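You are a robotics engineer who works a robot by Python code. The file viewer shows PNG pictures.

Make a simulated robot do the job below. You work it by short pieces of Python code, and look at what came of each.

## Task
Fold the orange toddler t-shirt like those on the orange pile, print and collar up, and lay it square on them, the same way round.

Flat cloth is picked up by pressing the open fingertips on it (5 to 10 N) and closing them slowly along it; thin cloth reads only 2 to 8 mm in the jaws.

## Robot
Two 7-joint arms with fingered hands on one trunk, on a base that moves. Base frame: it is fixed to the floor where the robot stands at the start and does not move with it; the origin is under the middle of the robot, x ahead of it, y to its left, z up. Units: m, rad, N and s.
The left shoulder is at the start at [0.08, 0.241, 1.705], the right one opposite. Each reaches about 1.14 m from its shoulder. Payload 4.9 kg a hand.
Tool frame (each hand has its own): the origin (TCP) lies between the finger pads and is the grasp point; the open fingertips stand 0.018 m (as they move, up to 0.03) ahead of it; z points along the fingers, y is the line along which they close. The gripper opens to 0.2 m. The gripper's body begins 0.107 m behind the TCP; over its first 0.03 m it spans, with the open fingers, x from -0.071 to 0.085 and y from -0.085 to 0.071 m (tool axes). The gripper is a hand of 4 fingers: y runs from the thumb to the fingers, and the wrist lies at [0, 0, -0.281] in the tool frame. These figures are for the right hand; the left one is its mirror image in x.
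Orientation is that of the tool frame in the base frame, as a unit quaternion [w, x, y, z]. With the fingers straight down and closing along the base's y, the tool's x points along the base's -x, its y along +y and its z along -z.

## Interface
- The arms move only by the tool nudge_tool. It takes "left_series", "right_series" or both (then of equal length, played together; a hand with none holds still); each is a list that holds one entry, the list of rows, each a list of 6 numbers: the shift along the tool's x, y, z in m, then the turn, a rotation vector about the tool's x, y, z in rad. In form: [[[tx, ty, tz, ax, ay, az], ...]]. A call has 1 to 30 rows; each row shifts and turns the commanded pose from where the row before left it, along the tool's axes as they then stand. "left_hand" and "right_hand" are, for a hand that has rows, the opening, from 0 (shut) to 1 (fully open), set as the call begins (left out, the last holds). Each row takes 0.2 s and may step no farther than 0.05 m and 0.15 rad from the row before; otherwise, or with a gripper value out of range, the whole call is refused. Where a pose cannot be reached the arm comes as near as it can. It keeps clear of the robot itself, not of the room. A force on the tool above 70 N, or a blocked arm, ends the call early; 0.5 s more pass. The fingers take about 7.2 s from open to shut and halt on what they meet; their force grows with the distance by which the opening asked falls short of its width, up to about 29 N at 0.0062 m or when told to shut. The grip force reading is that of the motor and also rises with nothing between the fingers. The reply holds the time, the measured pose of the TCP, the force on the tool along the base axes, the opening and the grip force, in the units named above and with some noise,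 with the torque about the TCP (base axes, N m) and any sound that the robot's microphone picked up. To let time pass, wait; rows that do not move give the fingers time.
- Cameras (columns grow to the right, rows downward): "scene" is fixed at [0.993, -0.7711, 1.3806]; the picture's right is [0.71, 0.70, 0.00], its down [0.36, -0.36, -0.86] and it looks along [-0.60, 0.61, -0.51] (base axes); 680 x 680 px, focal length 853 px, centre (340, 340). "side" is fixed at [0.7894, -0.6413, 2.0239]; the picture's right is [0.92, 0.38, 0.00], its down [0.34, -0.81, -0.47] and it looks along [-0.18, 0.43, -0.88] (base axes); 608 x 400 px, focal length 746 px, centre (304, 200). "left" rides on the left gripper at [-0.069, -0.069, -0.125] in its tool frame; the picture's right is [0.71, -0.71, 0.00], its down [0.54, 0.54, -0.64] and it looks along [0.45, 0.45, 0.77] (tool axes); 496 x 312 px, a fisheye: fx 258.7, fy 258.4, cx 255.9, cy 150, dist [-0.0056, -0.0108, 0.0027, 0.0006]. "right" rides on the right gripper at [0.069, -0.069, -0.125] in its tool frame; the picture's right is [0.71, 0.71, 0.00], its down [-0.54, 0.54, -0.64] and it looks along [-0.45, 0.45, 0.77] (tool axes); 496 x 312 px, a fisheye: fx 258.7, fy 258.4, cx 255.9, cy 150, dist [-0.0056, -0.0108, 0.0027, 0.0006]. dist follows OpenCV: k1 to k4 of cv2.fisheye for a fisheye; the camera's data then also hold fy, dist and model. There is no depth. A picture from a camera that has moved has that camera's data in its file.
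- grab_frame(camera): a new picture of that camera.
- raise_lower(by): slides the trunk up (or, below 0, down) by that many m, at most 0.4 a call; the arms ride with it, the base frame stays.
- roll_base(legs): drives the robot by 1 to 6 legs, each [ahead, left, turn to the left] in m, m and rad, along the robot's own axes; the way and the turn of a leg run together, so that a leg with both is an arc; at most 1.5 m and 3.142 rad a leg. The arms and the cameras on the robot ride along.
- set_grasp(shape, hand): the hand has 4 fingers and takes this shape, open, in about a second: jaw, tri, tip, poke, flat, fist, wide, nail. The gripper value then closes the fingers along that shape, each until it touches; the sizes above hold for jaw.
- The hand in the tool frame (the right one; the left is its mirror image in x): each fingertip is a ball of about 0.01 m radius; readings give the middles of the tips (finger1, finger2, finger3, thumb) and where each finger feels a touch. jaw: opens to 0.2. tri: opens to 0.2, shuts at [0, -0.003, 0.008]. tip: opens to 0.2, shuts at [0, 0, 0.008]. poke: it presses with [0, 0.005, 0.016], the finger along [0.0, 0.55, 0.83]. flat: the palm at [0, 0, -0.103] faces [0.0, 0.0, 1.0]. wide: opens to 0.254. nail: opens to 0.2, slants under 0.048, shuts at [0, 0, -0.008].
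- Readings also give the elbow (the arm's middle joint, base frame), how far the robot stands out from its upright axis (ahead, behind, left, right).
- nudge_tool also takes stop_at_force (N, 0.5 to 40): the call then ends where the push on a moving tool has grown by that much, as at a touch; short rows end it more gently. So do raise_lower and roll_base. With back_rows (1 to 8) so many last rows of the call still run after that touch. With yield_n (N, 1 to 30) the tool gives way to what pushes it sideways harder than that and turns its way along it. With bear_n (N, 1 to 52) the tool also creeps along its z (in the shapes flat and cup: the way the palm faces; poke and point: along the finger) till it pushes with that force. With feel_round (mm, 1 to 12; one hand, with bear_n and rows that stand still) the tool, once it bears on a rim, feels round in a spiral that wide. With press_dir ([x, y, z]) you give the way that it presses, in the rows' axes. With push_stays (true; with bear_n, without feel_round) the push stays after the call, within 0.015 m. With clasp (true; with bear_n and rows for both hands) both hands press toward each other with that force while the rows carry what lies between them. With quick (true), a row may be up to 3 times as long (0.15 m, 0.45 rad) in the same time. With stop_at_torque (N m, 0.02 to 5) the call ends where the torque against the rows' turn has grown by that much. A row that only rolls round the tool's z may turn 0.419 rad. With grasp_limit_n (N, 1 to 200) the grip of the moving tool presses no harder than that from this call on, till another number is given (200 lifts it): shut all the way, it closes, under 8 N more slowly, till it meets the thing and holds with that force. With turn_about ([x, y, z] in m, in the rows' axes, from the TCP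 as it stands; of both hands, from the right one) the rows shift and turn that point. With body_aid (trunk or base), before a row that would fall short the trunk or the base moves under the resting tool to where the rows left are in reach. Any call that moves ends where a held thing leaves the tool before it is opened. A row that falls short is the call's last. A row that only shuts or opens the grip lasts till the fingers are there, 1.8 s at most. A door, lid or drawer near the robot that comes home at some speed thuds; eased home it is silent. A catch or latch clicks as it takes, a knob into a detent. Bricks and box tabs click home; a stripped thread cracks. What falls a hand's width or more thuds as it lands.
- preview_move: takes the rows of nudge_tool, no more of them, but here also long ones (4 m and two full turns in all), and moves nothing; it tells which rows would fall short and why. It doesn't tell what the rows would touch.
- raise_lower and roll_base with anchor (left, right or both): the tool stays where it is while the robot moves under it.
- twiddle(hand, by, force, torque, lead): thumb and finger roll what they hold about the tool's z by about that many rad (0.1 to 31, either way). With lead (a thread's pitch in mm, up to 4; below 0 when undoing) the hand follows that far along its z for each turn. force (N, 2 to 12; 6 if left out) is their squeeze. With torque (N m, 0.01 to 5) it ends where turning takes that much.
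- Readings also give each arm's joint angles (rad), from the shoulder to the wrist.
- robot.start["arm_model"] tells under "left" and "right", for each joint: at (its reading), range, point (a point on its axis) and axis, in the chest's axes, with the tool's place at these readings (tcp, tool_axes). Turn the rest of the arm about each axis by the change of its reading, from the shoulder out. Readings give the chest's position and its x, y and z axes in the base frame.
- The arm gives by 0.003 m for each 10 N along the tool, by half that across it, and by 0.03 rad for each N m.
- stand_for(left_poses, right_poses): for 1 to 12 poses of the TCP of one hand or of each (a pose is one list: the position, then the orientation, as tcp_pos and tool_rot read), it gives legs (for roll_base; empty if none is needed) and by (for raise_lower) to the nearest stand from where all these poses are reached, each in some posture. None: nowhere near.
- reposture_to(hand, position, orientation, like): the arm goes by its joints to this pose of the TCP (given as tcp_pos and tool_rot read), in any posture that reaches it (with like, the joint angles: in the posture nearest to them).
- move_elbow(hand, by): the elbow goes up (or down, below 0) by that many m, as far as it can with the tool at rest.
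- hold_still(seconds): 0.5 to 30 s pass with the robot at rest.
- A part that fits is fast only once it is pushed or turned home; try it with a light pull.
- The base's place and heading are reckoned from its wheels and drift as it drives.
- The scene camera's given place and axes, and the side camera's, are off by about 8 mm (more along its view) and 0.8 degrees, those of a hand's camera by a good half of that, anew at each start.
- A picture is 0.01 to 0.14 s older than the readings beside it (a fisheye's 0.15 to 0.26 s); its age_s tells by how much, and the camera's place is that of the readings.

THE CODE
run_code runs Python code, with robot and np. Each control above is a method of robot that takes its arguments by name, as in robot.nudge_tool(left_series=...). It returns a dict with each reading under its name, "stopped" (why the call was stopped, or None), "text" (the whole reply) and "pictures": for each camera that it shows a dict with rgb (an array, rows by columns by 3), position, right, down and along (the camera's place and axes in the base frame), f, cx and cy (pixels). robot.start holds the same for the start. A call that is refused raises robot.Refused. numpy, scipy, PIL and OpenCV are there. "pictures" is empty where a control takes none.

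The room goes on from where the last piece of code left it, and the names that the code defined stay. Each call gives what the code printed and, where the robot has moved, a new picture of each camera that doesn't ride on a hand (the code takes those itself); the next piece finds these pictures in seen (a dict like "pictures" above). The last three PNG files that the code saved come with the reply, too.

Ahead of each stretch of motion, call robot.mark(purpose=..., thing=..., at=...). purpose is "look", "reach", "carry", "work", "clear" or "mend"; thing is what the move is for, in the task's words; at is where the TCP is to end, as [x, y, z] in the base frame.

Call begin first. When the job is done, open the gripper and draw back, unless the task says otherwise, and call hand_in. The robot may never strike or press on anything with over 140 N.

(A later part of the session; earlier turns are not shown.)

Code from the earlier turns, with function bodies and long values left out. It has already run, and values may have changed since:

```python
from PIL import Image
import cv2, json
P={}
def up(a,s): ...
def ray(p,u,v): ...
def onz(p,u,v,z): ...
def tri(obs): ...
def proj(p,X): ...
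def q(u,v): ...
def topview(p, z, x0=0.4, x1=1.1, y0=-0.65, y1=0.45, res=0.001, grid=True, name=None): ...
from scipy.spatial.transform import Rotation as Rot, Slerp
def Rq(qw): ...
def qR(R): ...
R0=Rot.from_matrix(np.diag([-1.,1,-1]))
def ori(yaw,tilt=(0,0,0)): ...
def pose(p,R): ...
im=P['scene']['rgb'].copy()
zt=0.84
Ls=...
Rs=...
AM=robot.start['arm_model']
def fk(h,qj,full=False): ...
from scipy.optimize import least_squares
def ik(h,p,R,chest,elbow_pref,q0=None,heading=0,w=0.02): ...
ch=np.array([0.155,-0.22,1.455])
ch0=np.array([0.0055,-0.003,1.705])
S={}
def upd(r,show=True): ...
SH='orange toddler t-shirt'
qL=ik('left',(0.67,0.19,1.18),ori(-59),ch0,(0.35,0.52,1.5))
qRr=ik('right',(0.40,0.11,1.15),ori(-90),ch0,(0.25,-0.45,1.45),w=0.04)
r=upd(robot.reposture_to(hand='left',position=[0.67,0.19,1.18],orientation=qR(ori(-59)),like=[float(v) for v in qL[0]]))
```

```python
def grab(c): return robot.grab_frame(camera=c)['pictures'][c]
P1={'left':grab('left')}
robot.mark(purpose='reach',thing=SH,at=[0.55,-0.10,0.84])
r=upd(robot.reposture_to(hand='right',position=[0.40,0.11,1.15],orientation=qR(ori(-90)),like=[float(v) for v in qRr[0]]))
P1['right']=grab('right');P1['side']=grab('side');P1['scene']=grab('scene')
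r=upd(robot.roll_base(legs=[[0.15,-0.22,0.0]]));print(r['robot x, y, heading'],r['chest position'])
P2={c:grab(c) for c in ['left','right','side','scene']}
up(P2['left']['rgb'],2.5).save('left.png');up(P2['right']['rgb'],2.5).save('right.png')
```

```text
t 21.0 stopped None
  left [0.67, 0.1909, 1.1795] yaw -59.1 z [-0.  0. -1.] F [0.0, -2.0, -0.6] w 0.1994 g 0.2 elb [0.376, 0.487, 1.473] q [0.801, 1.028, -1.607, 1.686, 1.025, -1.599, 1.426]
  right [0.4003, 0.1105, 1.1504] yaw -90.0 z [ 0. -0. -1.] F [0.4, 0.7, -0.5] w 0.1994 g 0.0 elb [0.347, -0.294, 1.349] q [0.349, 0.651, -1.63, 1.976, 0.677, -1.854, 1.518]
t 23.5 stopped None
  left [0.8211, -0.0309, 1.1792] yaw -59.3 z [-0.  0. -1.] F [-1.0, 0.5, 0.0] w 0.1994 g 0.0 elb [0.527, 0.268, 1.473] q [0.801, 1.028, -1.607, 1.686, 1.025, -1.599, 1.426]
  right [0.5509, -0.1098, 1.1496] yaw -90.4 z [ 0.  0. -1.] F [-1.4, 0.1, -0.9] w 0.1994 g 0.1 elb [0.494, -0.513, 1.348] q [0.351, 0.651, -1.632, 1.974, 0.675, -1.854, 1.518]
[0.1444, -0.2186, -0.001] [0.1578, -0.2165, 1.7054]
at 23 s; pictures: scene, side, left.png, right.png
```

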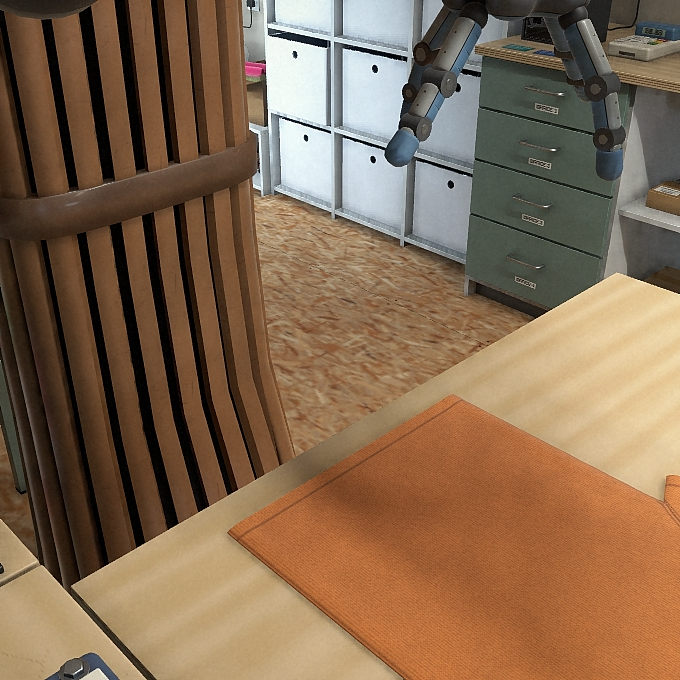

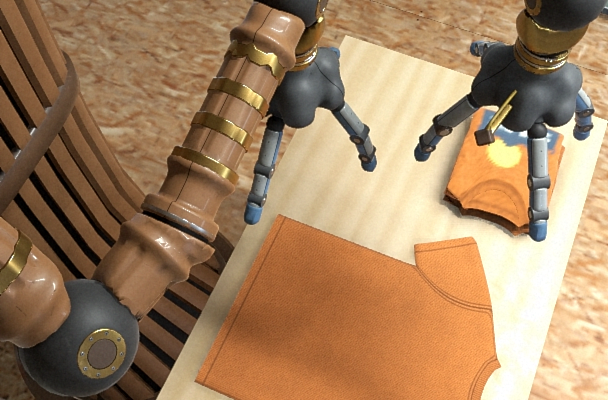

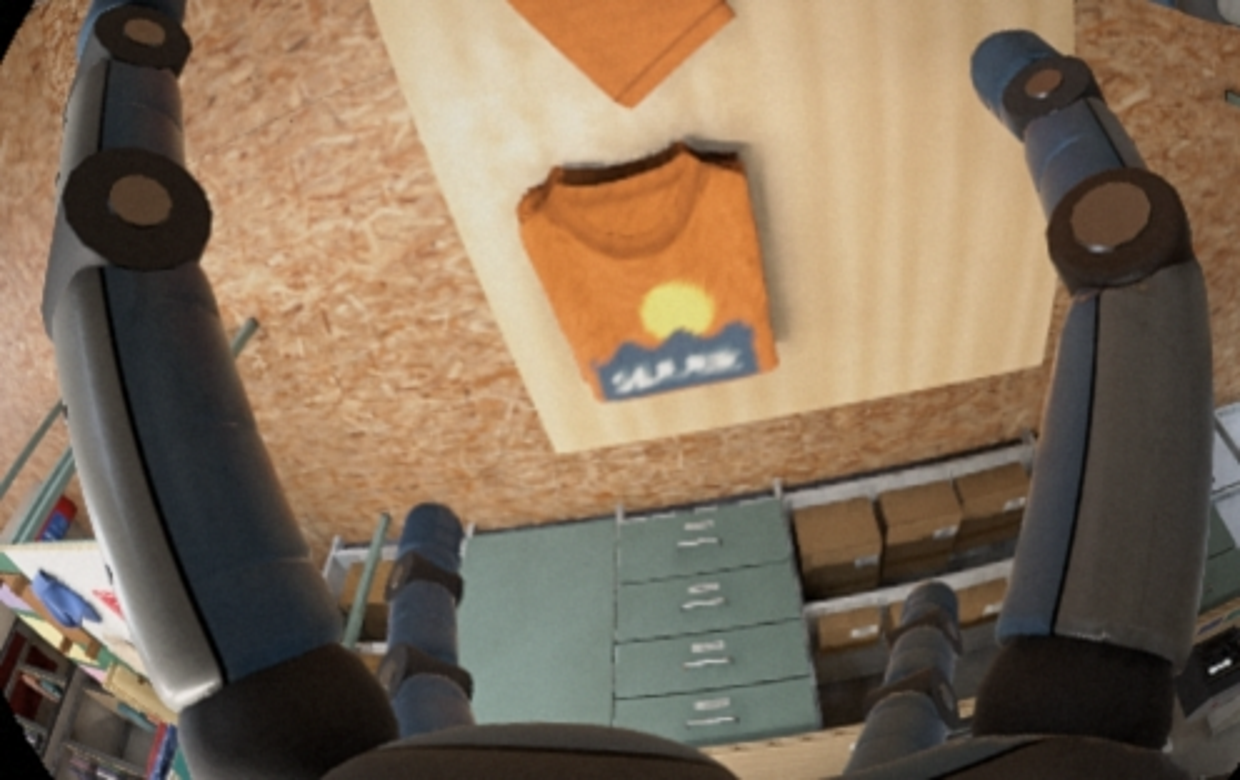

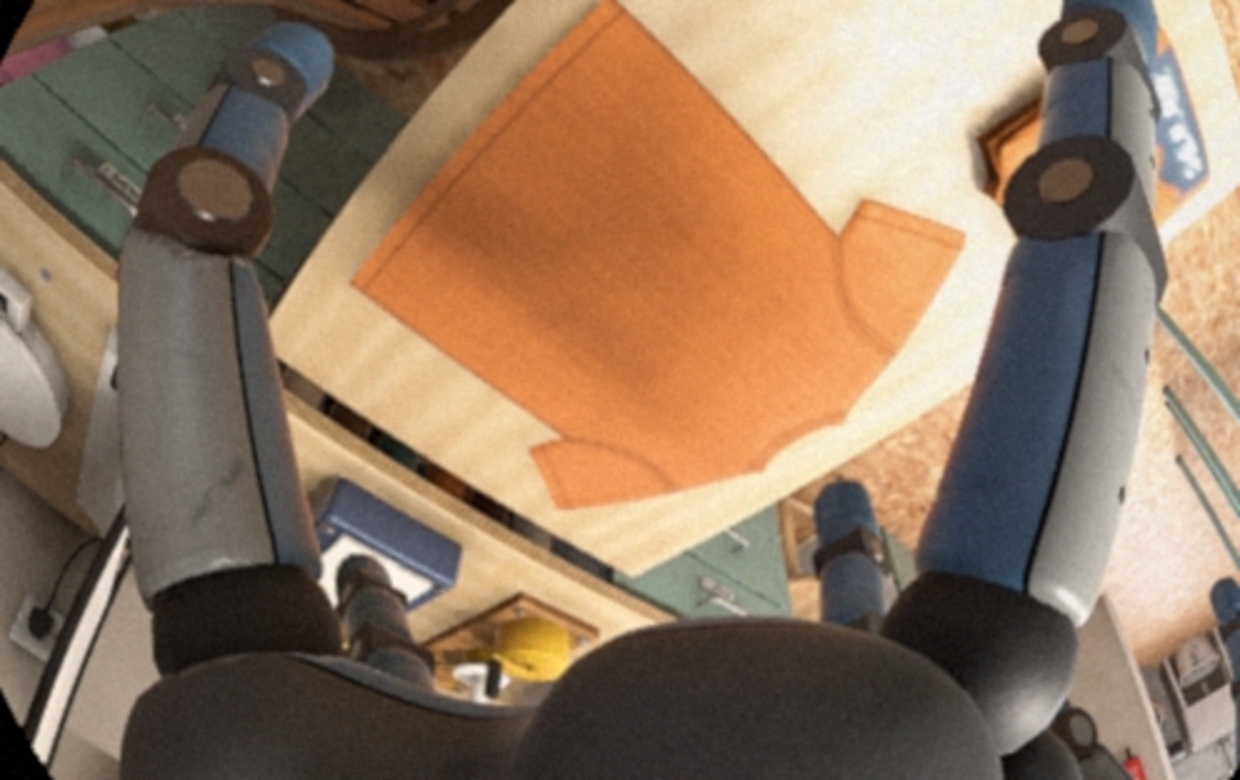

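```python
r=upd(robot.raise_lower(by=-0.22));print(r['robot x, y, heading'],r['chest position'])
S3=dict(S)
P3={c:grab(c) for c in ['left','right','side','scene']}
up(P3['left']['rgb'],2.5).save('left.png');up(P3['right']['rgb'],2.5).save('right.png')
```

```text
t 26.5 stopped None
  left [0.82, -0.0289, 0.9606] yaw -59.3 z [-0.  0. -1.] F [-0.7, -0.7, 0.7] w 0.1994 g 0.1 elb [0.528, 0.269, 1.2541] q [0.799, 1.031, -1.606, 1.686, 1.026, -1.6, 1.428]
  right [0.5495, -0.1087, 0.9299] yaw -90.3 z [ 0. -0. -1.] F [-0.5, -1.7, 0.8] w 0.1994 g 0.1 elb [0.495, -0.513, 1.128] q [0.351, 0.654, -1.632, 1.976, 0.679, -1.855, 1.518]
[0.1441, -0.2184, -0.001] [0.1556, -0.2141, 1.4847]
at 26 s; pictures: scene, side, left.png, right.png
```

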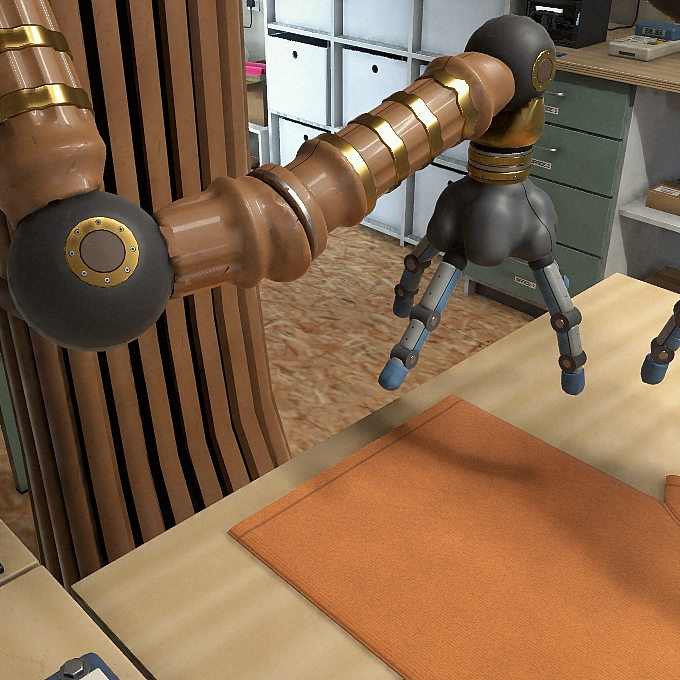

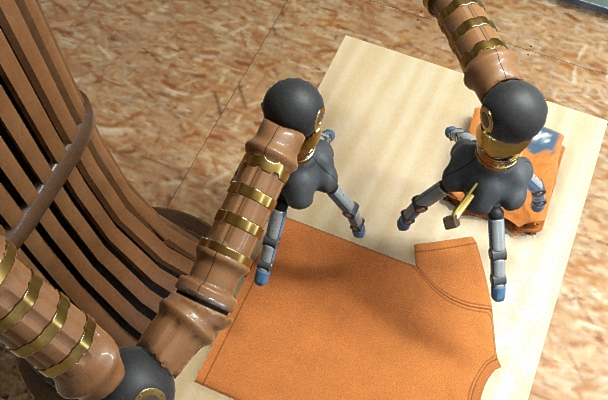

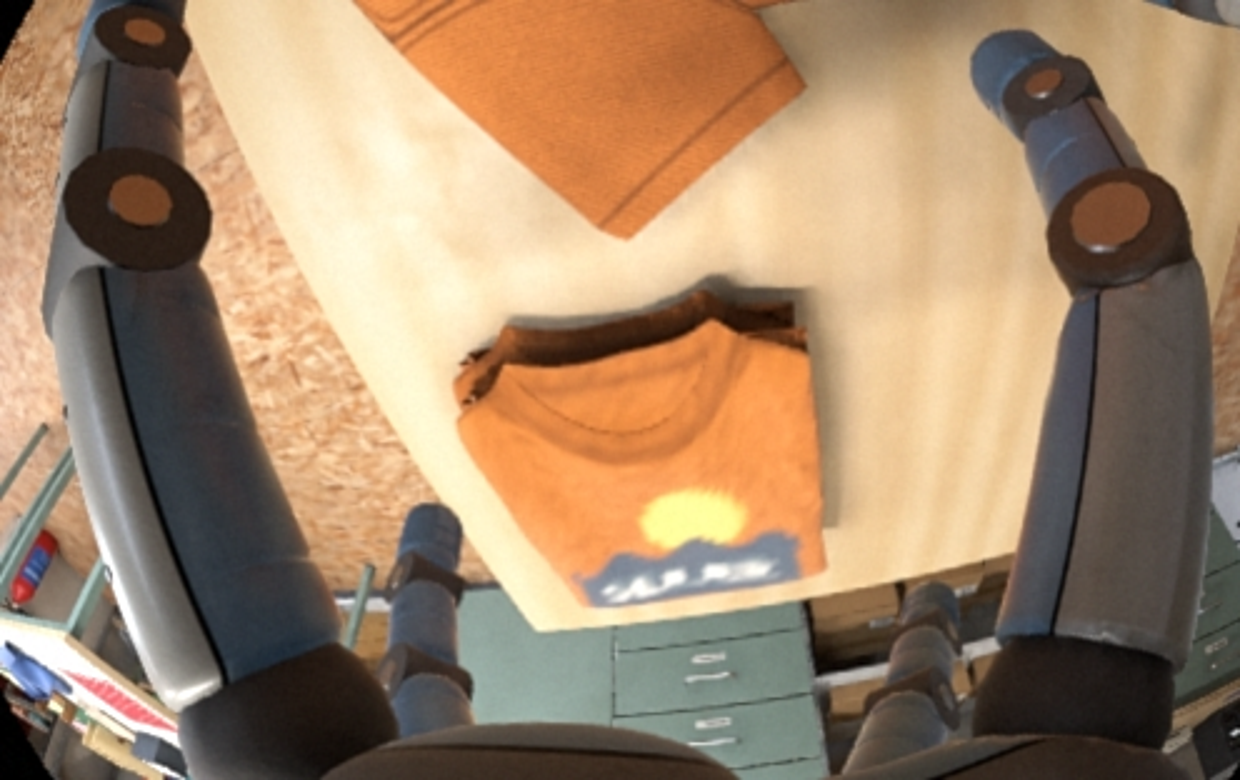

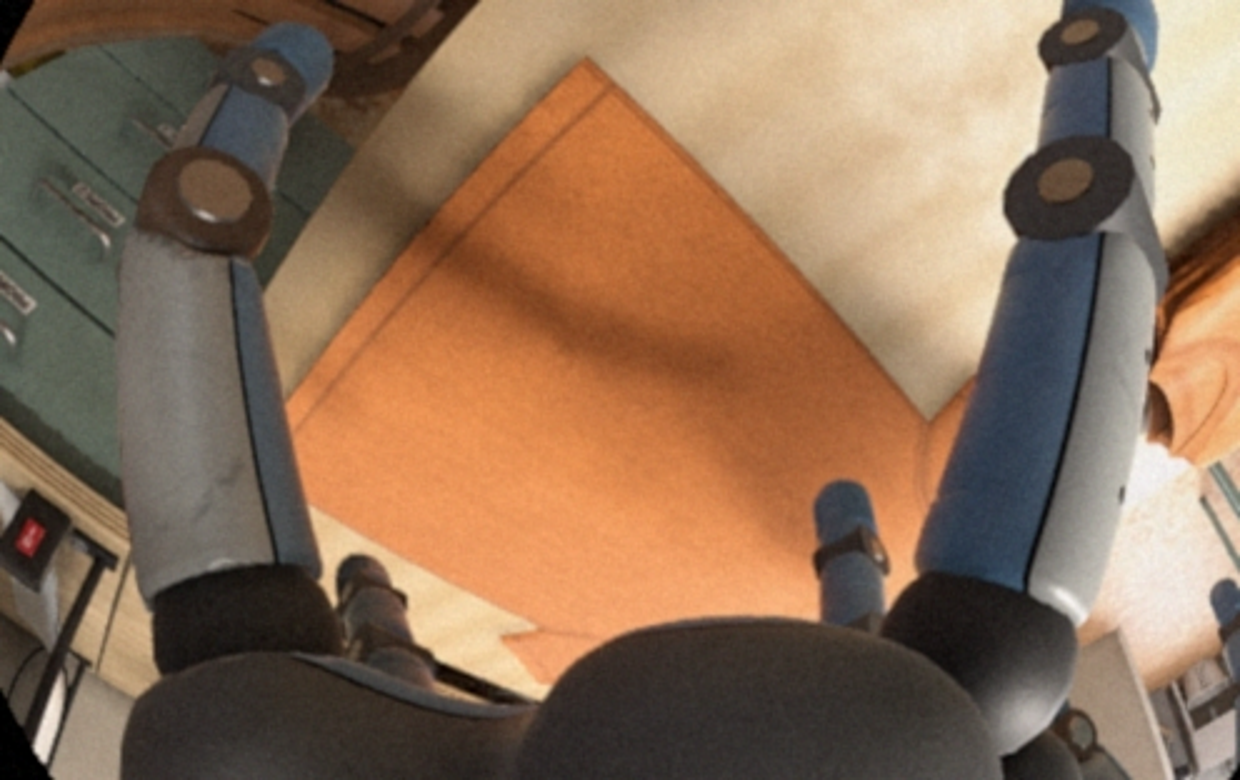

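```python
def H(u,v): return q(u,v)
def C7(u,v): return (420+(u+.5)/7-.5,90+(v+.5)/7-.5)
obs=[]
def add(p,cam,old,d,f):
    for k,v in d.items(): obs.append((p,cam,old,k,np.array(f(*v))))
I=lambda u,v:(u,v)
add(P2['left'],'left',0,dict(sLt=(629,108),sLl=(735,14),tFL=(557,452),tNL=(1038,364),pCn=(684,148),pFn=(778,367),pFf=(600,402)),H)
add(P3['left'],'left',0,dict(sLt=(628,240),sLl=(806,87),pitL=(757,10),tFL=(537,632),pCn=(714,319),pCf=(502,364),pFn=(827,570),pFf=(588,608),pLn=(704,291),pLf=(506,326)),H)
add(P2['right'],'right',0,dict(hemR=(352,284),pitL=(838,236),sLl=(863,199),sLt=(965,236),nL=(845,421),nR=(762,470),sRt=(559,509),sRl=(529,449),pitR=(562,438),tFR=(632,576)),H)
add(P3['right'],'right',0,dict(hemL=(587,56),pitL=(929,420),sRl=(500,637),sRt=(543,683)),H)
add(P['right'],'right',1,dict(hemL=(897,436),hemR=(678,205),pitR=(457,392),sRl=(433,362),sRt=(337,383),pitL=(702,551),sLl=(729,561),sLt=(702,601),tNR=(586,26),nL=(520,570),nR=(444,529)),H)
add(P['left'],'left',1,dict(hemL=(876,42),tNL=(499,415),tFL=(50,68)),H)
add(P['side'],'side',0,dict(hemL=(697,536),hemR=(488,953),pitL=(1039,664),sLl=(1036,611),sLt=(1185,591),nL=(1251,915),tNL=(865,88),tFL=(1522,302)),H)
add(P['side'],'side',0,dict(pCn=(305,826),pCf=(697,958),pFn=(388,125),pFf=(1005,318),pLn=(298,872),pLf=(660,1020)),C7)
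add(P['scene'],'scene',0,dict(hemL=(457,395),hemR=(228,532),pitL=(664,501),sLl=(667,476),tNR=(71,586),tNL=(616,273)),I)
def tipw(St,h,i): return np.array(St[h+'_tcp_pos'])+Rq(St[h+'_tool_rot']).apply(St[h+'_fingertips'][i])
S2=dict(S3);S2['left_tcp_pos']=[0.8211,-0.0309,1.1792];S2['right_tcp_pos']=[0.5509,-0.1098,1.1496]
known=[('scene',tipw(S3,'right',2),(391,379)),('scene',tipw(S3,'right',1),(573,384)),('scene',tipw(S3,'left',3),(653,373)),
('side',tipw(S3,'right',2),(262,277)),('side',tipw(S3,'right',1),(359,231)),('side',tipw(S3,'left',3),(404,225)),('side',tipw(S3,'left',0),(499,293)),
('side',tipw(S2,'right',2),(252,217)),('side',tipw(S2,'right',1),(370,166)),('side',tipw(S2,'left',3),(422,155)),('side',tipw(S2,'left',0),(538,232)),
('scene',tipw(S2,'right',2),(399,155)),('scene',tipw(S2,'right',1),(609,168))]
cams=['scene','side','left','right']
def corr(p,d):
    M=np.stack([p['right'],p['down'],p['along']],1);M2=M@Rot.from_rotvec(d[3:]).as_matrix()
    o=dict(p);o['position']=np.array(p['position'])+M@d[:3];o['right'],o['down'],o['along']=M2.T;return o
names=sorted({o[3] for o in obs})
X0=np.array([onz([o for o in obs if o[3]==n][0][0],*[o for o in obs if o[3]==n][0][4],0.82) for n in names])
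def res(x,pr=False):
    D=x[:24].reshape(4,6);od=x[24:27];zt_=x[27];X=x[28:].reshape(-1,3);r=[]
    for p,c,old,n,uv in obs:
        Y=X[names.index(n)]
        if old: Y=Rot.from_euler('z',od[2]).apply(Y)+[od[0],od[1],0]
        e=proj(corr(p,D[cams.index(c)]),Y)[0]-uv
        if pr and np.abs(e).max()>1.3: print(c,old,n,e.round(1))
        r+=list(e/(1.5 if n[0]=='p' and n[1]!='i' else 0.7))
    for c,Y,uv in known:
        e=proj(corr(P[c],D[cams.index(c)]),Y)[0]-uv
        if pr: print('k',c,e.round(1))
        r+=list(e/1.5)
    for i in range(4):
        sg=(0.01,0.014) if i<2 else (0.004,0.008)
        r+=list(D[i,:3]/sg[0])+list(D[i,3:]/sg[1])
    r+=list(od/np.array([0.005,0.005,0.005]))
    for n,Y in zip(names,X):
        if n[0]=='t': r.append((Y[2]-zt_)/0.0005)
        elif not(n[0]=='p' and n[1]!='i'): r.append((Y[2]-zt_-0.003)/0.001)
    return np.array(r)
so=least_squares(res,np.r_[np.zeros(27),0.82,X0.ravel()],loss='soft_l1',x_scale=0.01)
res(so.x,True);CD=dict(zip(cams,so.x[:24].reshape(4,6)));print({k:v.round(4) for k,v in CD.items()},so.x[24:28].round(4))
PT=dict(zip(names,so.x[28:].reshape(-1,3)))
for n in names: print(n,PT[n].round(4))
```

```text
right 0 nR [-0.4  1.3]
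scene 0 hemL [-2.6  0.2]
k scene [0.7 2. ]
k scene [-0.4  0. ]
k scene [0.  0.3]
k side [0.1 2.1]
k side [-0.   0.7]
k side [-0.2 -0.3]
k side [-0.6  1.8]
k side [ 1.  -0.9]
k side [-1.3 -2.7]
k side [-0.  -1.1]
k side [-0.1  0.6]
k scene [ 1.  -0.8]
k scene [-0.6 -0.7]
{'scene': array([ 0.0009,  0.0017,  0.0061,  0.0079, -0.0027, -0.0003]), 'side': array([-0.0019, -0.0073,  0.0007,  0.0036, -0.0039,  0.01  ]), 'left': array([-0.0035, -0.0035,  0.0004,  0.003 ,  0.0025,  0.0012]), 'right': array([ 0.0053,  0.0015, -0.012 ,  0.0031,  0.0036, -0.0032])} [ 8.000e-04 -8.000e-03  1.900e-03  8.184e-01]
hemL [ 0.4998 -0.0816  0.8211]
hemR [ 0.4928 -0.4137  0.8217]
nL [ 0.9453 -0.2037  0.8211]
nR [ 0.9448 -0.3137  0.8208]
pCf [0.9076 0.0382 0.8505]
pCn [0.8065 0.033  0.8577]
pFf [0.9345 0.2526 0.8564]
pFn [0.7666 0.2521 0.8563]
pLf [0.9049 0.0287 0.833 ]
pLn [0.8092 0.0412 0.8214]
pitL [ 0.7616 -0.0852  0.821 ]
pitR [ 0.7544 -0.4231  0.8214]
sLl [ 0.7473 -0.0494  0.8228]
sLt [0.8387 0.0048 0.8216]
sRl [ 0.7399 -0.4597  0.8219]
sRt [ 0.8282 -0.5153  0.8215]
tFL [1.0135 0.3463 0.8184]
tFR [ 0.9906 -0.5627  0.8184]
tNL [0.465  0.3581 0.8183]
tNR [ 0.4449 -0.5504  0.8183]
at 26 s; pictures: none, as the robot has not moved
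```

```python
def cg(c): return corr(grab(c),CD[c])
ZT=0.8184
O=np.array([0.4963,-0.2477]);ang=-1.35
U=np.array([np.cos(np.radians(ang)),np.sin(np.radians(ang))]);V=np.array([-U[1],U[0]])
def W(u,v,z): return np.r_[O+u*U+v*V,z]
def UV(p): d=np.array(p[:2])-O; return np.array([d@U,d@V]).round(4)
def cur(h): return np.array(S[h+'_tcp_pos']),Rq(S[h+'_tool_rot'])
def rows(start,path):
    p,R=start;out=[]
    for p2,R2 in path:
        out.append([float(v) for v in np.r_[R.inv().apply(np.array(p2)-p),(R.inv()*R2).as_rotvec()]]);p,R=np.array(p2),R2
    return out
def line(a,b,n,ease=True):
    sl=Slerp([0,1],Rot.concatenate([a[1],b[1]]));out=[]
    for i in range(1,n+1):
        t=i/n
        if ease: t=0.5*t+0.5*(3*t*t-2*t**3)
        out.append((np.array(a[0])*(1-t)+np.array(b[0])*t,sl(min(t,1))))
    return out
def go(L=None,Rr=None,lh=None,rh=None,show=True,st=None,**kw):
    st=st or {}
    if L is not None: kw['left_series']=[rows(st.get('left',cur('left')),L)]
    if Rr is not None: kw['right_series']=[rows(st.get('right',cur('right')),Rr)]
    if lh is not None: kw['left_hand']=lh
    if rh is not None: kw['right_hand']=rh
    return upd(robot.nudge_tool(**kw),show)
def prev(L=None,Rr=None):
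    kw={}
    if L is not None: kw['left_series']=[rows(cur('left'),L)]
    if Rr is not None: kw['right_series']=[rows(cur('right'),Rr)]
    print(robot.preview_move(**kw)['text'])
def shots(s=2.5,cs=('left','right')):
    global Q
    Q={c:cg(c) for c in cams}
    for c in cs: up(Q[c]['rgb'],s).save(c+'.png')
gL=(W(0.305,0.227,0.858),ori(-59+ang));gR=(W(0.041,0.155,0.858),ori(-90+ang))
robot.mark(purpose='reach',thing=SH,at=[float(v) for v in W(0.305,0.227,0.84)])
r=go(line(cur('left'),gL,28,False),line(cur('right'),gR,28,False),0.21,0.21)
print(r['left_fingertips'],r['right_fingertips'],gL[0],gR[0])
shots()
```

```text
t 33.2 stopped None
  left [0.8062, -0.0289, 0.8562] yaw -60.4 z [-0. -0. -1.] F [-0.6, -1.1, 1.2] w 0.0419 g 0.1 elb [0.504, 0.25, 1.211] q [0.808, 0.92, -1.698, 1.555, 0.918, -1.459, 1.351]
  right [0.5414, -0.0944, 0.8571] yaw -91.3 z [ 0.  0. -1.] F [-0.2, 0.2, -0.2] w 0.0422 g 0.0 elb [0.49, -0.508, 1.1251] q [0.34, 0.648, -1.738, 1.841, 0.632, -1.684, 1.543]
[[-0.1463, -0.0003, -0.0134], [-0.0002, 0.0309, 0.008], [0.1455, 0.0, -0.013], [0.0003, -0.0309, 0.0087]] [[0.144, 0.0, -0.0116], [-0.0001, 0.0305, 0.0077], [-0.1437, -0.0007, -0.0122], [-0.0001, -0.0311, 0.0084]] [ 0.80656341 -0.02794874  0.858     ] [ 0.54094038 -0.09370897  0.858     ]
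at 33 s; pictures: scene, side, left.png, right.png
```

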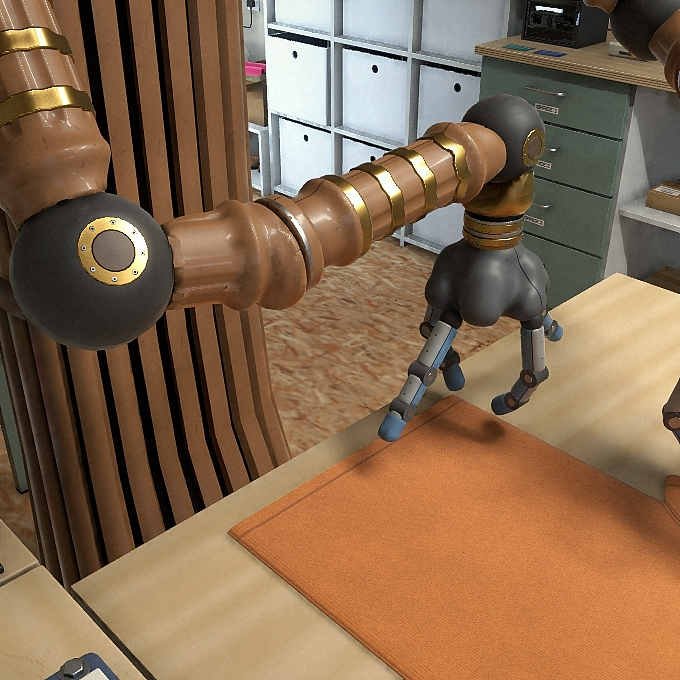

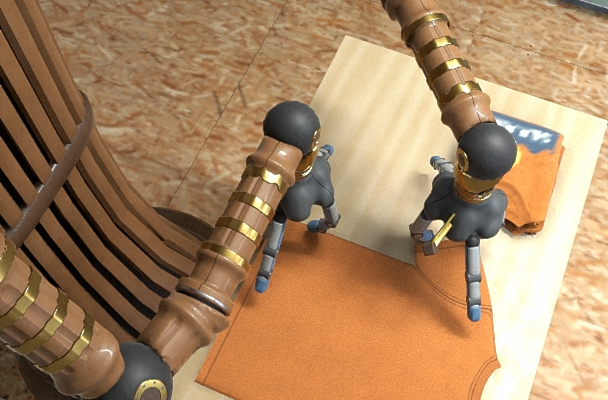

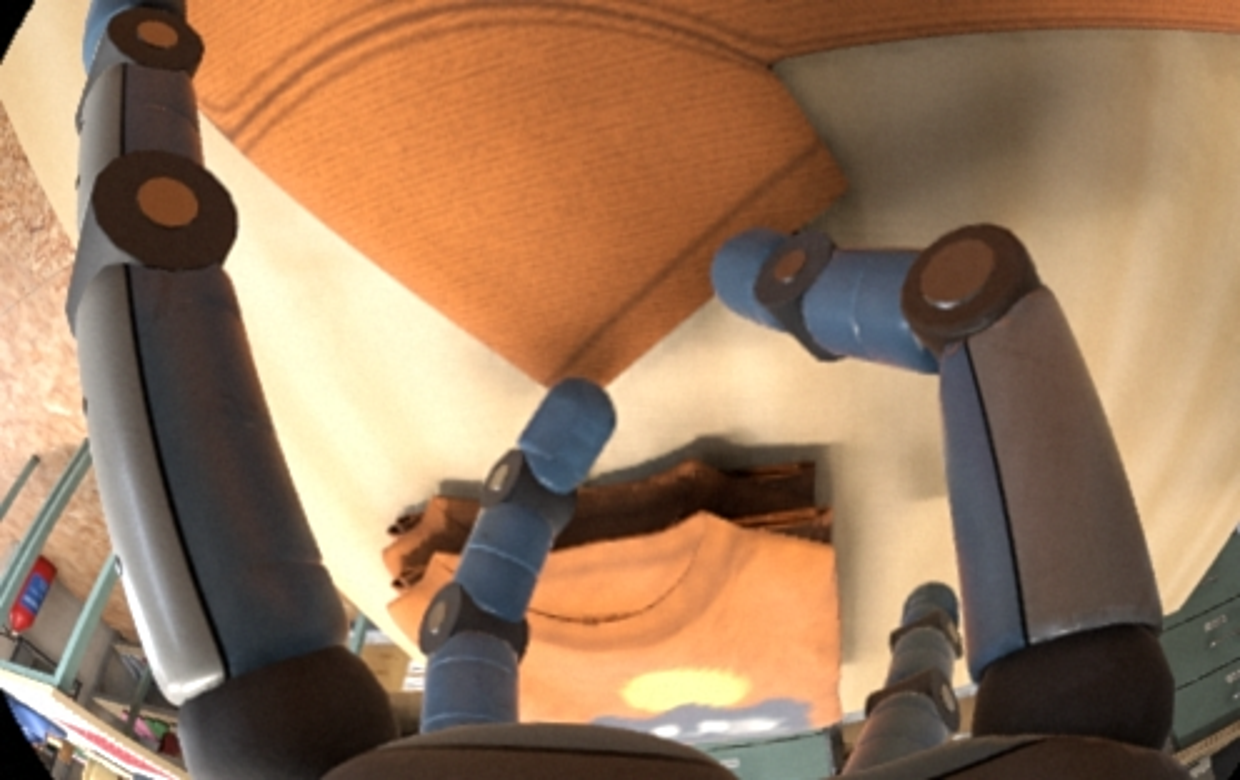

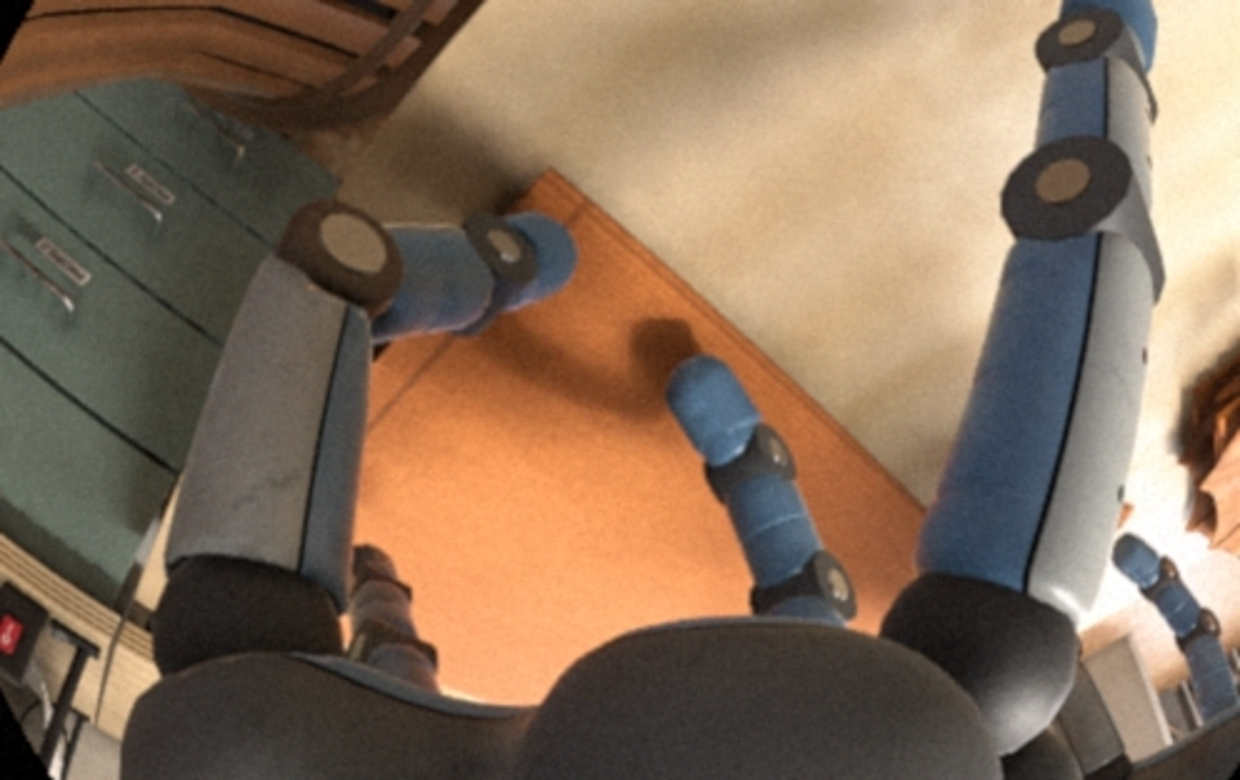

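```python
def mark_im(c,pts,s=2.5,name=None,col=(0,255,0)):
    im=np.array(up(Q[c]['rgb'],s))
    for X in pts:
        uv=(proj(Q[c],X)[0]+.5)*s-.5
        cv2.circle(im,(int(uv[0]),int(uv[1])),5,col,2)
    Image.fromarray(im).save(name or c+'.png')
for h in ['left','right']:
    t=[tipw(S,h,i) for i in (1,3)]
    mark_im(h,t+[np.r_[a[:2],0.822] for a in t]+[PT[k] for k in ['hemL','sLl','sLt','pitL']])
print(UV(onz(Q['right'],*H(551,167),0.8215)),UV(onz(Q['left'],*H(848,188),0.8215)),UV(onz(Q['left'],*H(772,66),0.8215)))
```

```text
[-0.0002  0.1659] [0.2447 0.2048] [0.2603 0.1674]
at 33 s; pictures: left.png, right.png
```

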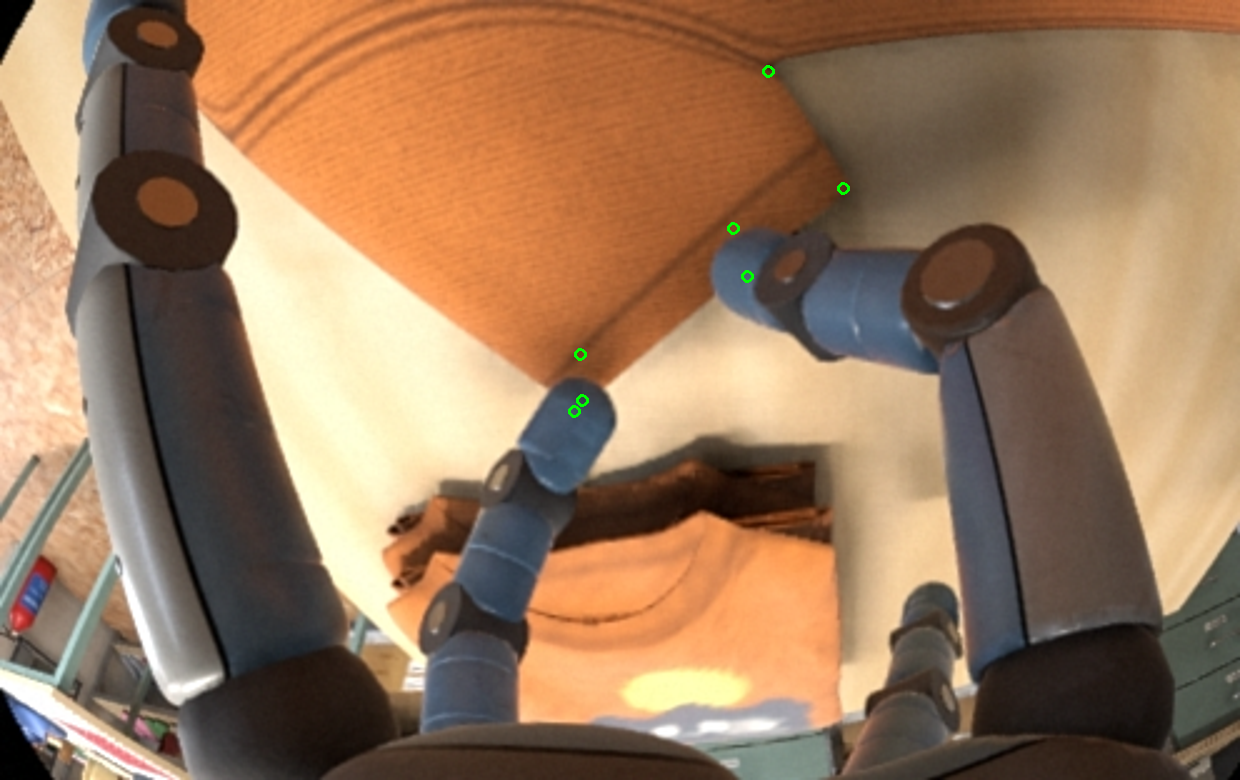

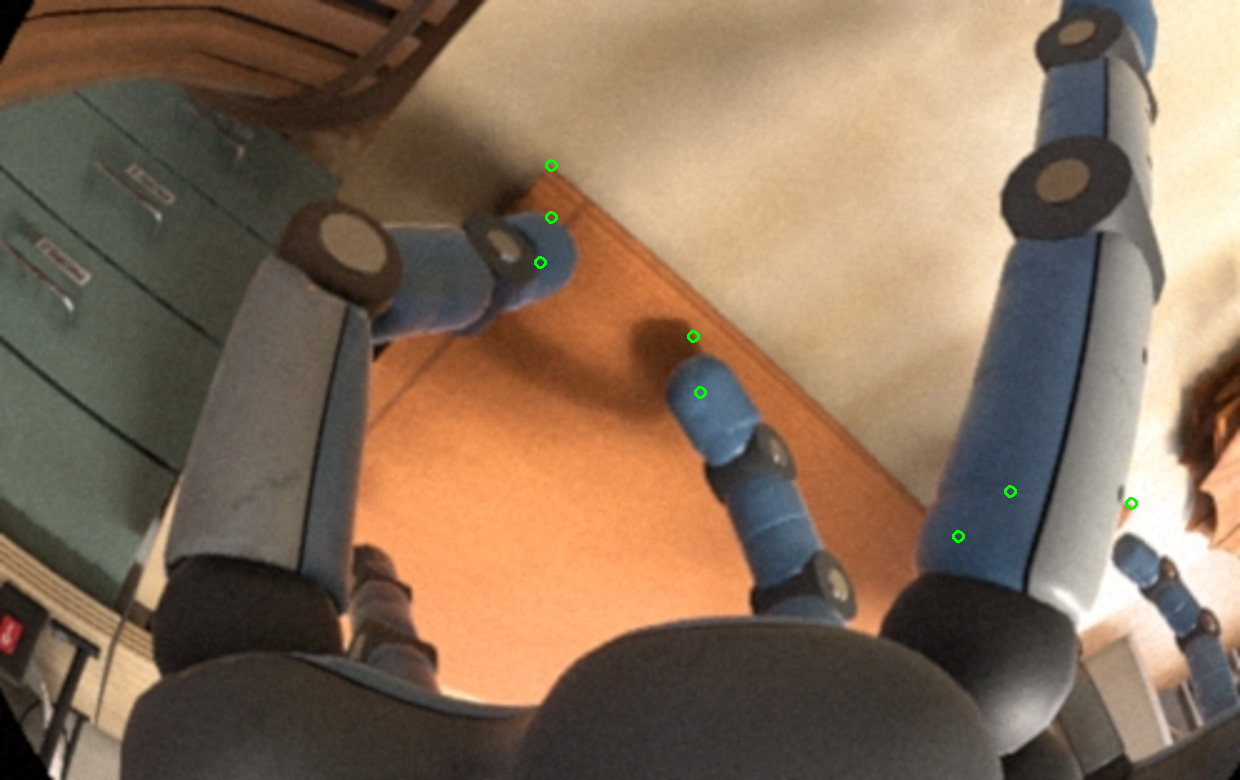

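```python
pl,Rl=cur('left');pr,Rr_=cur('right')
a=(W(0.305,0.225,pl[2]-0.008),gL[1]);b=(W(0.041,0.153,pr[2]-0.009),gR[1])
r=go(line(cur('left'),a,2,False)+[a]*9,line(cur('right'),b,2,False)+[b]*9,bear_n=7)
print(r['text'])
```

```text
t 35.9 stopped None
  left [0.807, -0.0293, 0.84] yaw -60.4 z [ 0.  0. -1.] F [0.1, -0.1, 6.5] w 0.0419 g 0.1 elb [0.502, 0.244, 1.204] q [0.799, 0.902, -1.705, 1.522, 0.895, -1.435, 1.34]
  right [0.5407, -0.0951, 0.8404] yaw -91.3 z [-0.    0.01 -1.  ] F [-0.8, 0.2, 7.9] w 0.0416 g 0.0 elb [0.484, -0.509, 1.121] q [0.351, 0.632, -1.751, 1.806, 0.623, -1.649, 1.52]
t: 35.9
left_tcp_pos: [0.807, -0.0293, 0.84]
left_tool_rot: [0.0, 0.503, 0.864, 0.002]
left_wrist_force: [0.1, -0.1, 6.5]
left_mean force: [-0.06, -0.84, 3.82]
left_ft_torque: [0.22, -0.02, 0.18]
left_width: 0.0419
left_grasp_force: 0.1
left_shape: tip
left_fingertips: [[-0.1463, -0.0003, -0.0134], [-0.0003, 0.0297, 0.0082], [0.1455, 0.0, -0.013], [0.0003, -0.0309, 0.0087]]
left_joint angles: [0.799, 0.902, -1.705, 1.522, 0.895, -1.435, 1.34]
left_elbow: [0.502, 0.244, 1.204]
right_tcp_pos: [0.5407, -0.0951, 0.8404]
right_tool_rot: [-0.004, 0.715, 0.699, 0.001]
right_wrist_force: [-0.8, 0.2, 7.9]
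right_mean force: [-0.33, 0.72, 5.01]
right_ft_torque: [-0.24, -0.15, 0.2]
right_width: 0.0416
right_grasp_force: 0.0
right_shape: tip
right_fingertips: [[0.144, 0.0, -0.0116], [0.0004, 0.0299, 0.0078], [-0.147, 0.0, -0.0141], [0.0001, -0.0307, 0.008]]
right_joint angles: [0.351, 0.632, -1.751, 1.806, 0.623, -1.649, 1.52]
right_elbow: [0.484, -0.509, 1.121]
left joints allow a turn about the tool's z of: [4.538, -2.094]
right joints allow a turn about the tool's z of: [1.92, -5.236]
trunk travel left (down, up): [-0.503, 0.337]
robot x, y, heading: [0.1441, -0.2184, -0.001]
stands out: [0.75, 0.3, 0.55, 0.35]
chest position: [0.1536, -0.2147, 1.4856]
chest axes: [[1.0, -0.0049, -0.0033], [0.0049, 1.0, -0.0009], [0.0033, 0.0009, 1.0]]
at 36 s; pictures: scene, side
```

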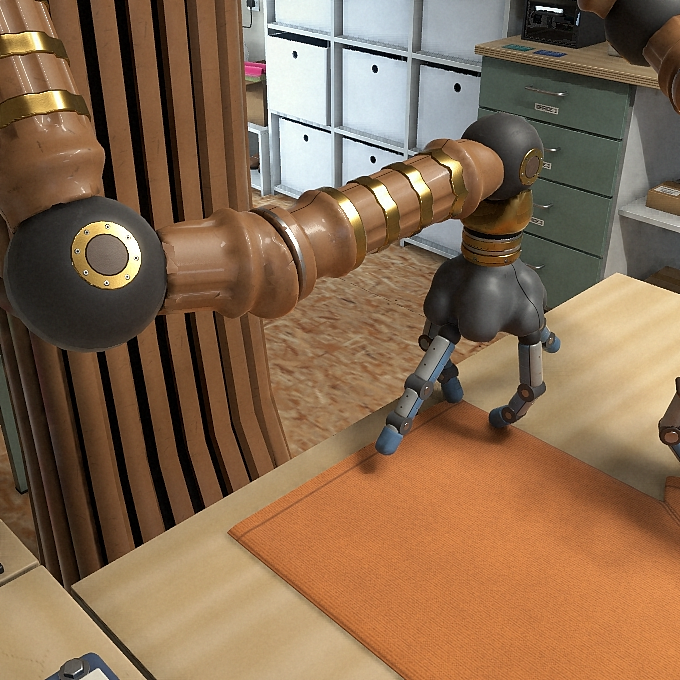

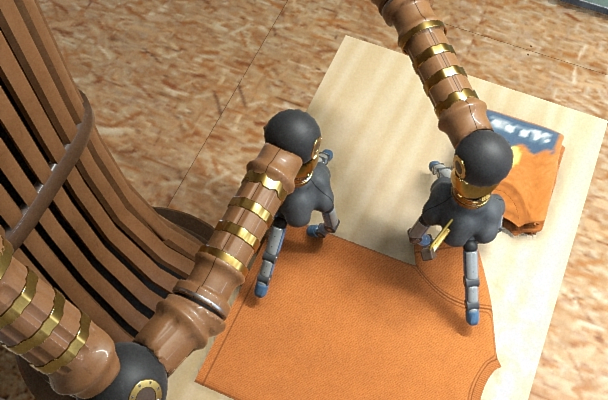

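```python
robot.mark(purpose='work',thing=SH,at=[float(v) for v in W(0.057,0.153,0.84)])
Z=[0.]*6
r=upd(robot.nudge_tool(left_series=[[Z]*11],right_series=[[[0,0.0023,0,0,0,0]]*7+[Z]*4],left_hand=0,right_hand=0,bear_n=7))
print(r['text']);shots()
```

```text
t 38.6 stopped None
  left [0.8069, -0.0298, 0.8402] yaw -60.3 z [ 0.  0. -1.] F [-0.2, -0.6, 5.7] w 0.0003 g 29.4 elb [0.502, 0.243, 1.204] q [0.799, 0.901, -1.703, 1.524, 0.894, -1.436, 1.34]
  right [0.5564, -0.0957, 0.8417] yaw -91.3 z [-0.  0. -1.] F [-1.2, -0.1, 6.0] w 0.0 g 29.0 elb [0.489, -0.508, 1.124] q [0.342, 0.642, -1.724, 1.785, 0.635, -1.646, 1.496]
t: 38.6
left_tcp_pos: [0.8069, -0.0298, 0.8402]
left_tool_rot: [0.0, 0.502, 0.865, 0.002]
left_wrist_force: [-0.2, -0.6, 5.7]
left_mean force: [-0.15, -0.91, 6.85]
left_ft_torque: [0.17, -0.04, 0.06]
left_width: 0.0003
left_grasp_force: 29.4
left_shape: tip
left_fingertips: [[-0.1267, 0.0004, 0.0004], [-0.0004, 0.0097, 0.0082], [0.1271, 0.0004, 0.001], [-0.0002, -0.0111, 0.0085]]
left_joint angles: [0.799, 0.901, -1.703, 1.524, 0.894, -1.436, 1.34]
left_elbow: [0.502, 0.243, 1.204]
right_tcp_pos: [0.5564, -0.0957, 0.8417]
right_tool_rot: [-0.002, 0.715, 0.699, 0.001]
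right_wrist_force: [-1.2, -0.1, 6.0]
right_mean force: [-1.46, 0.1, 8.48]
right_ft_torque: [-0.13, -0.22, 0.08]
right_width: 0.0
right_grasp_force: 29.0
right_shape: tip
right_fingertips: [[0.1287, -0.0001, 0.0007], [-0.0002, 0.0102, 0.0088], [-0.1282, 0.0002, 0.0005], [-0.0004, -0.0094, 0.0092]]
right_joint angles: [0.342, 0.642, -1.724, 1.785, 0.635, -1.646, 1.496]
right_elbow: [0.489, -0.508, 1.124]
left joints allow a turn about the tool's z of: [4.538, -2.094]
right joints allow a turn about the tool's z of: [1.92, -5.061]
trunk travel left (down, up): [-0.503, 0.337]
robot x, y, heading: [0.1441, -0.2183, -0.001]
stands out: [0.74, 0.3, 0.55, 0.35]
chest position: [0.1537, -0.2147, 1.4855]
chest axes: [[1.0, -0.0049, -0.0033], [0.0049, 1.0, -0.0009], [0.0034, 0.0009, 1.0]]
at 39 s; pictures: scene, side, left.png, right.png
```

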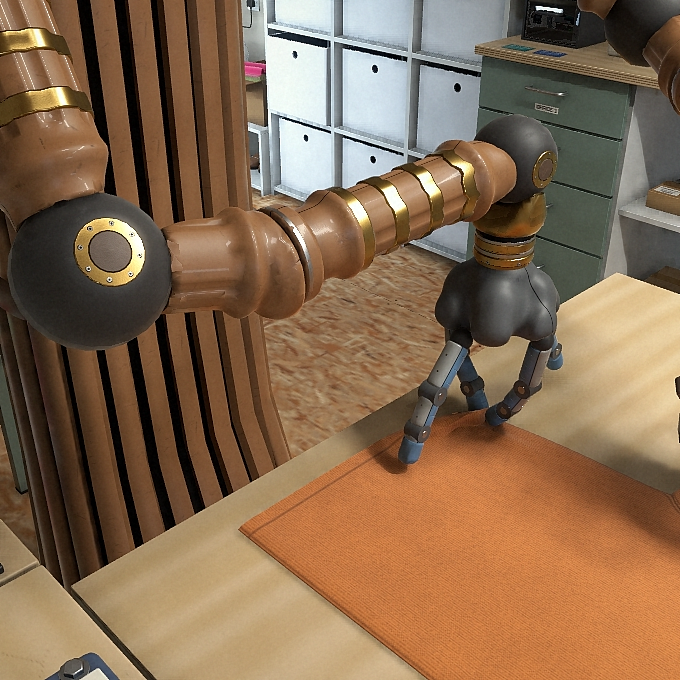

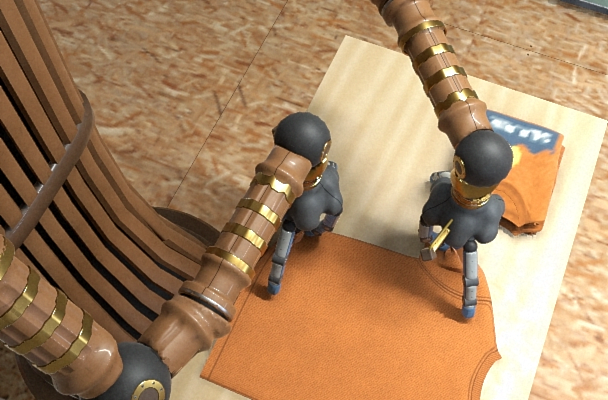

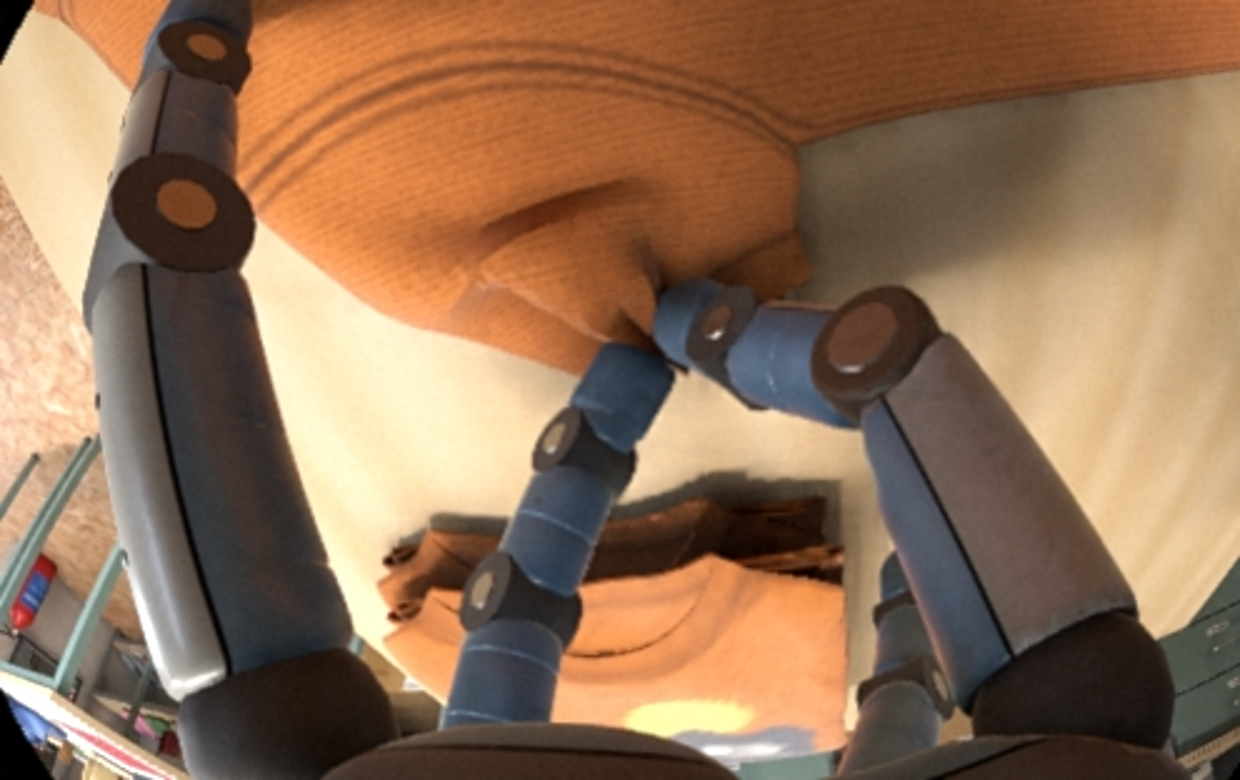

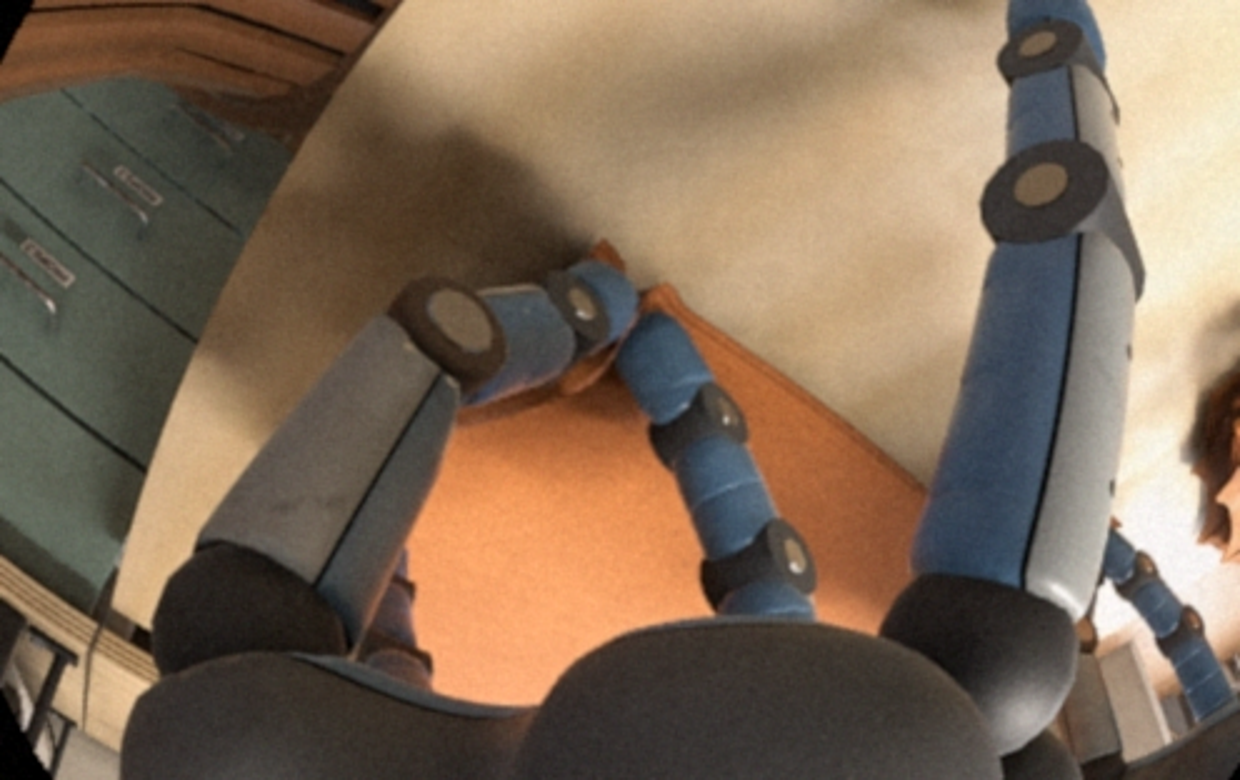

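```python
def tv(p,z=0.8215,u0=-0.05,u1=0.52,v0=-0.32,v1=0.32,res=0.0006,name=None,step=0.05):
    us=np.arange(u1,u0,-res);vs=np.arange(v1,v0,-res);A,B=np.meshgrid(us,vs,indexing='ij')
    XY=O+A.reshape(-1,1)*U+B.reshape(-1,1)*V
    uv=proj(p,np.c_[XY,np.full(len(XY),z)]).astype(np.float32)
    im=cv2.remap(np.ascontiguousarray(p['rgb']),uv[:,0].reshape(A.shape),uv[:,1].reshape(A.shape),cv2.INTER_CUBIC);ov=im.copy()
    for x in np.arange(np.ceil(u0/step)*step,u1,step):
        r_=int(round((u1-x)/res));cv2.line(ov,(0,r_),(im.shape[1],r_),(0,0,255),1)
        for m in(im,ov):cv2.putText(m,'%.2f'%x,(2,r_-2),0,0.45,(0,200,0),1)
    for y in np.arange(np.ceil(v0/step)*step,v1,step):
        c=int(round((v1-y)/res));cv2.line(ov,(c,0),(c,im.shape[0]),(0,0,255),1)
        for m in(im,ov):cv2.putText(m,'%.2f'%y,(c+2,12),0,0.45,(0,200,0),1)
    im=cv2.addWeighted(im,0.7,ov,0.3,0)
    if name: Image.fromarray(im).save(name)
    return im
tv(Q['side'],name='a.png');tv(Q['scene'],name='b.png');tv(Q['right'],name='c.png');
```

```text
at 39 s; pictures: a.png, b.png, c.png
```

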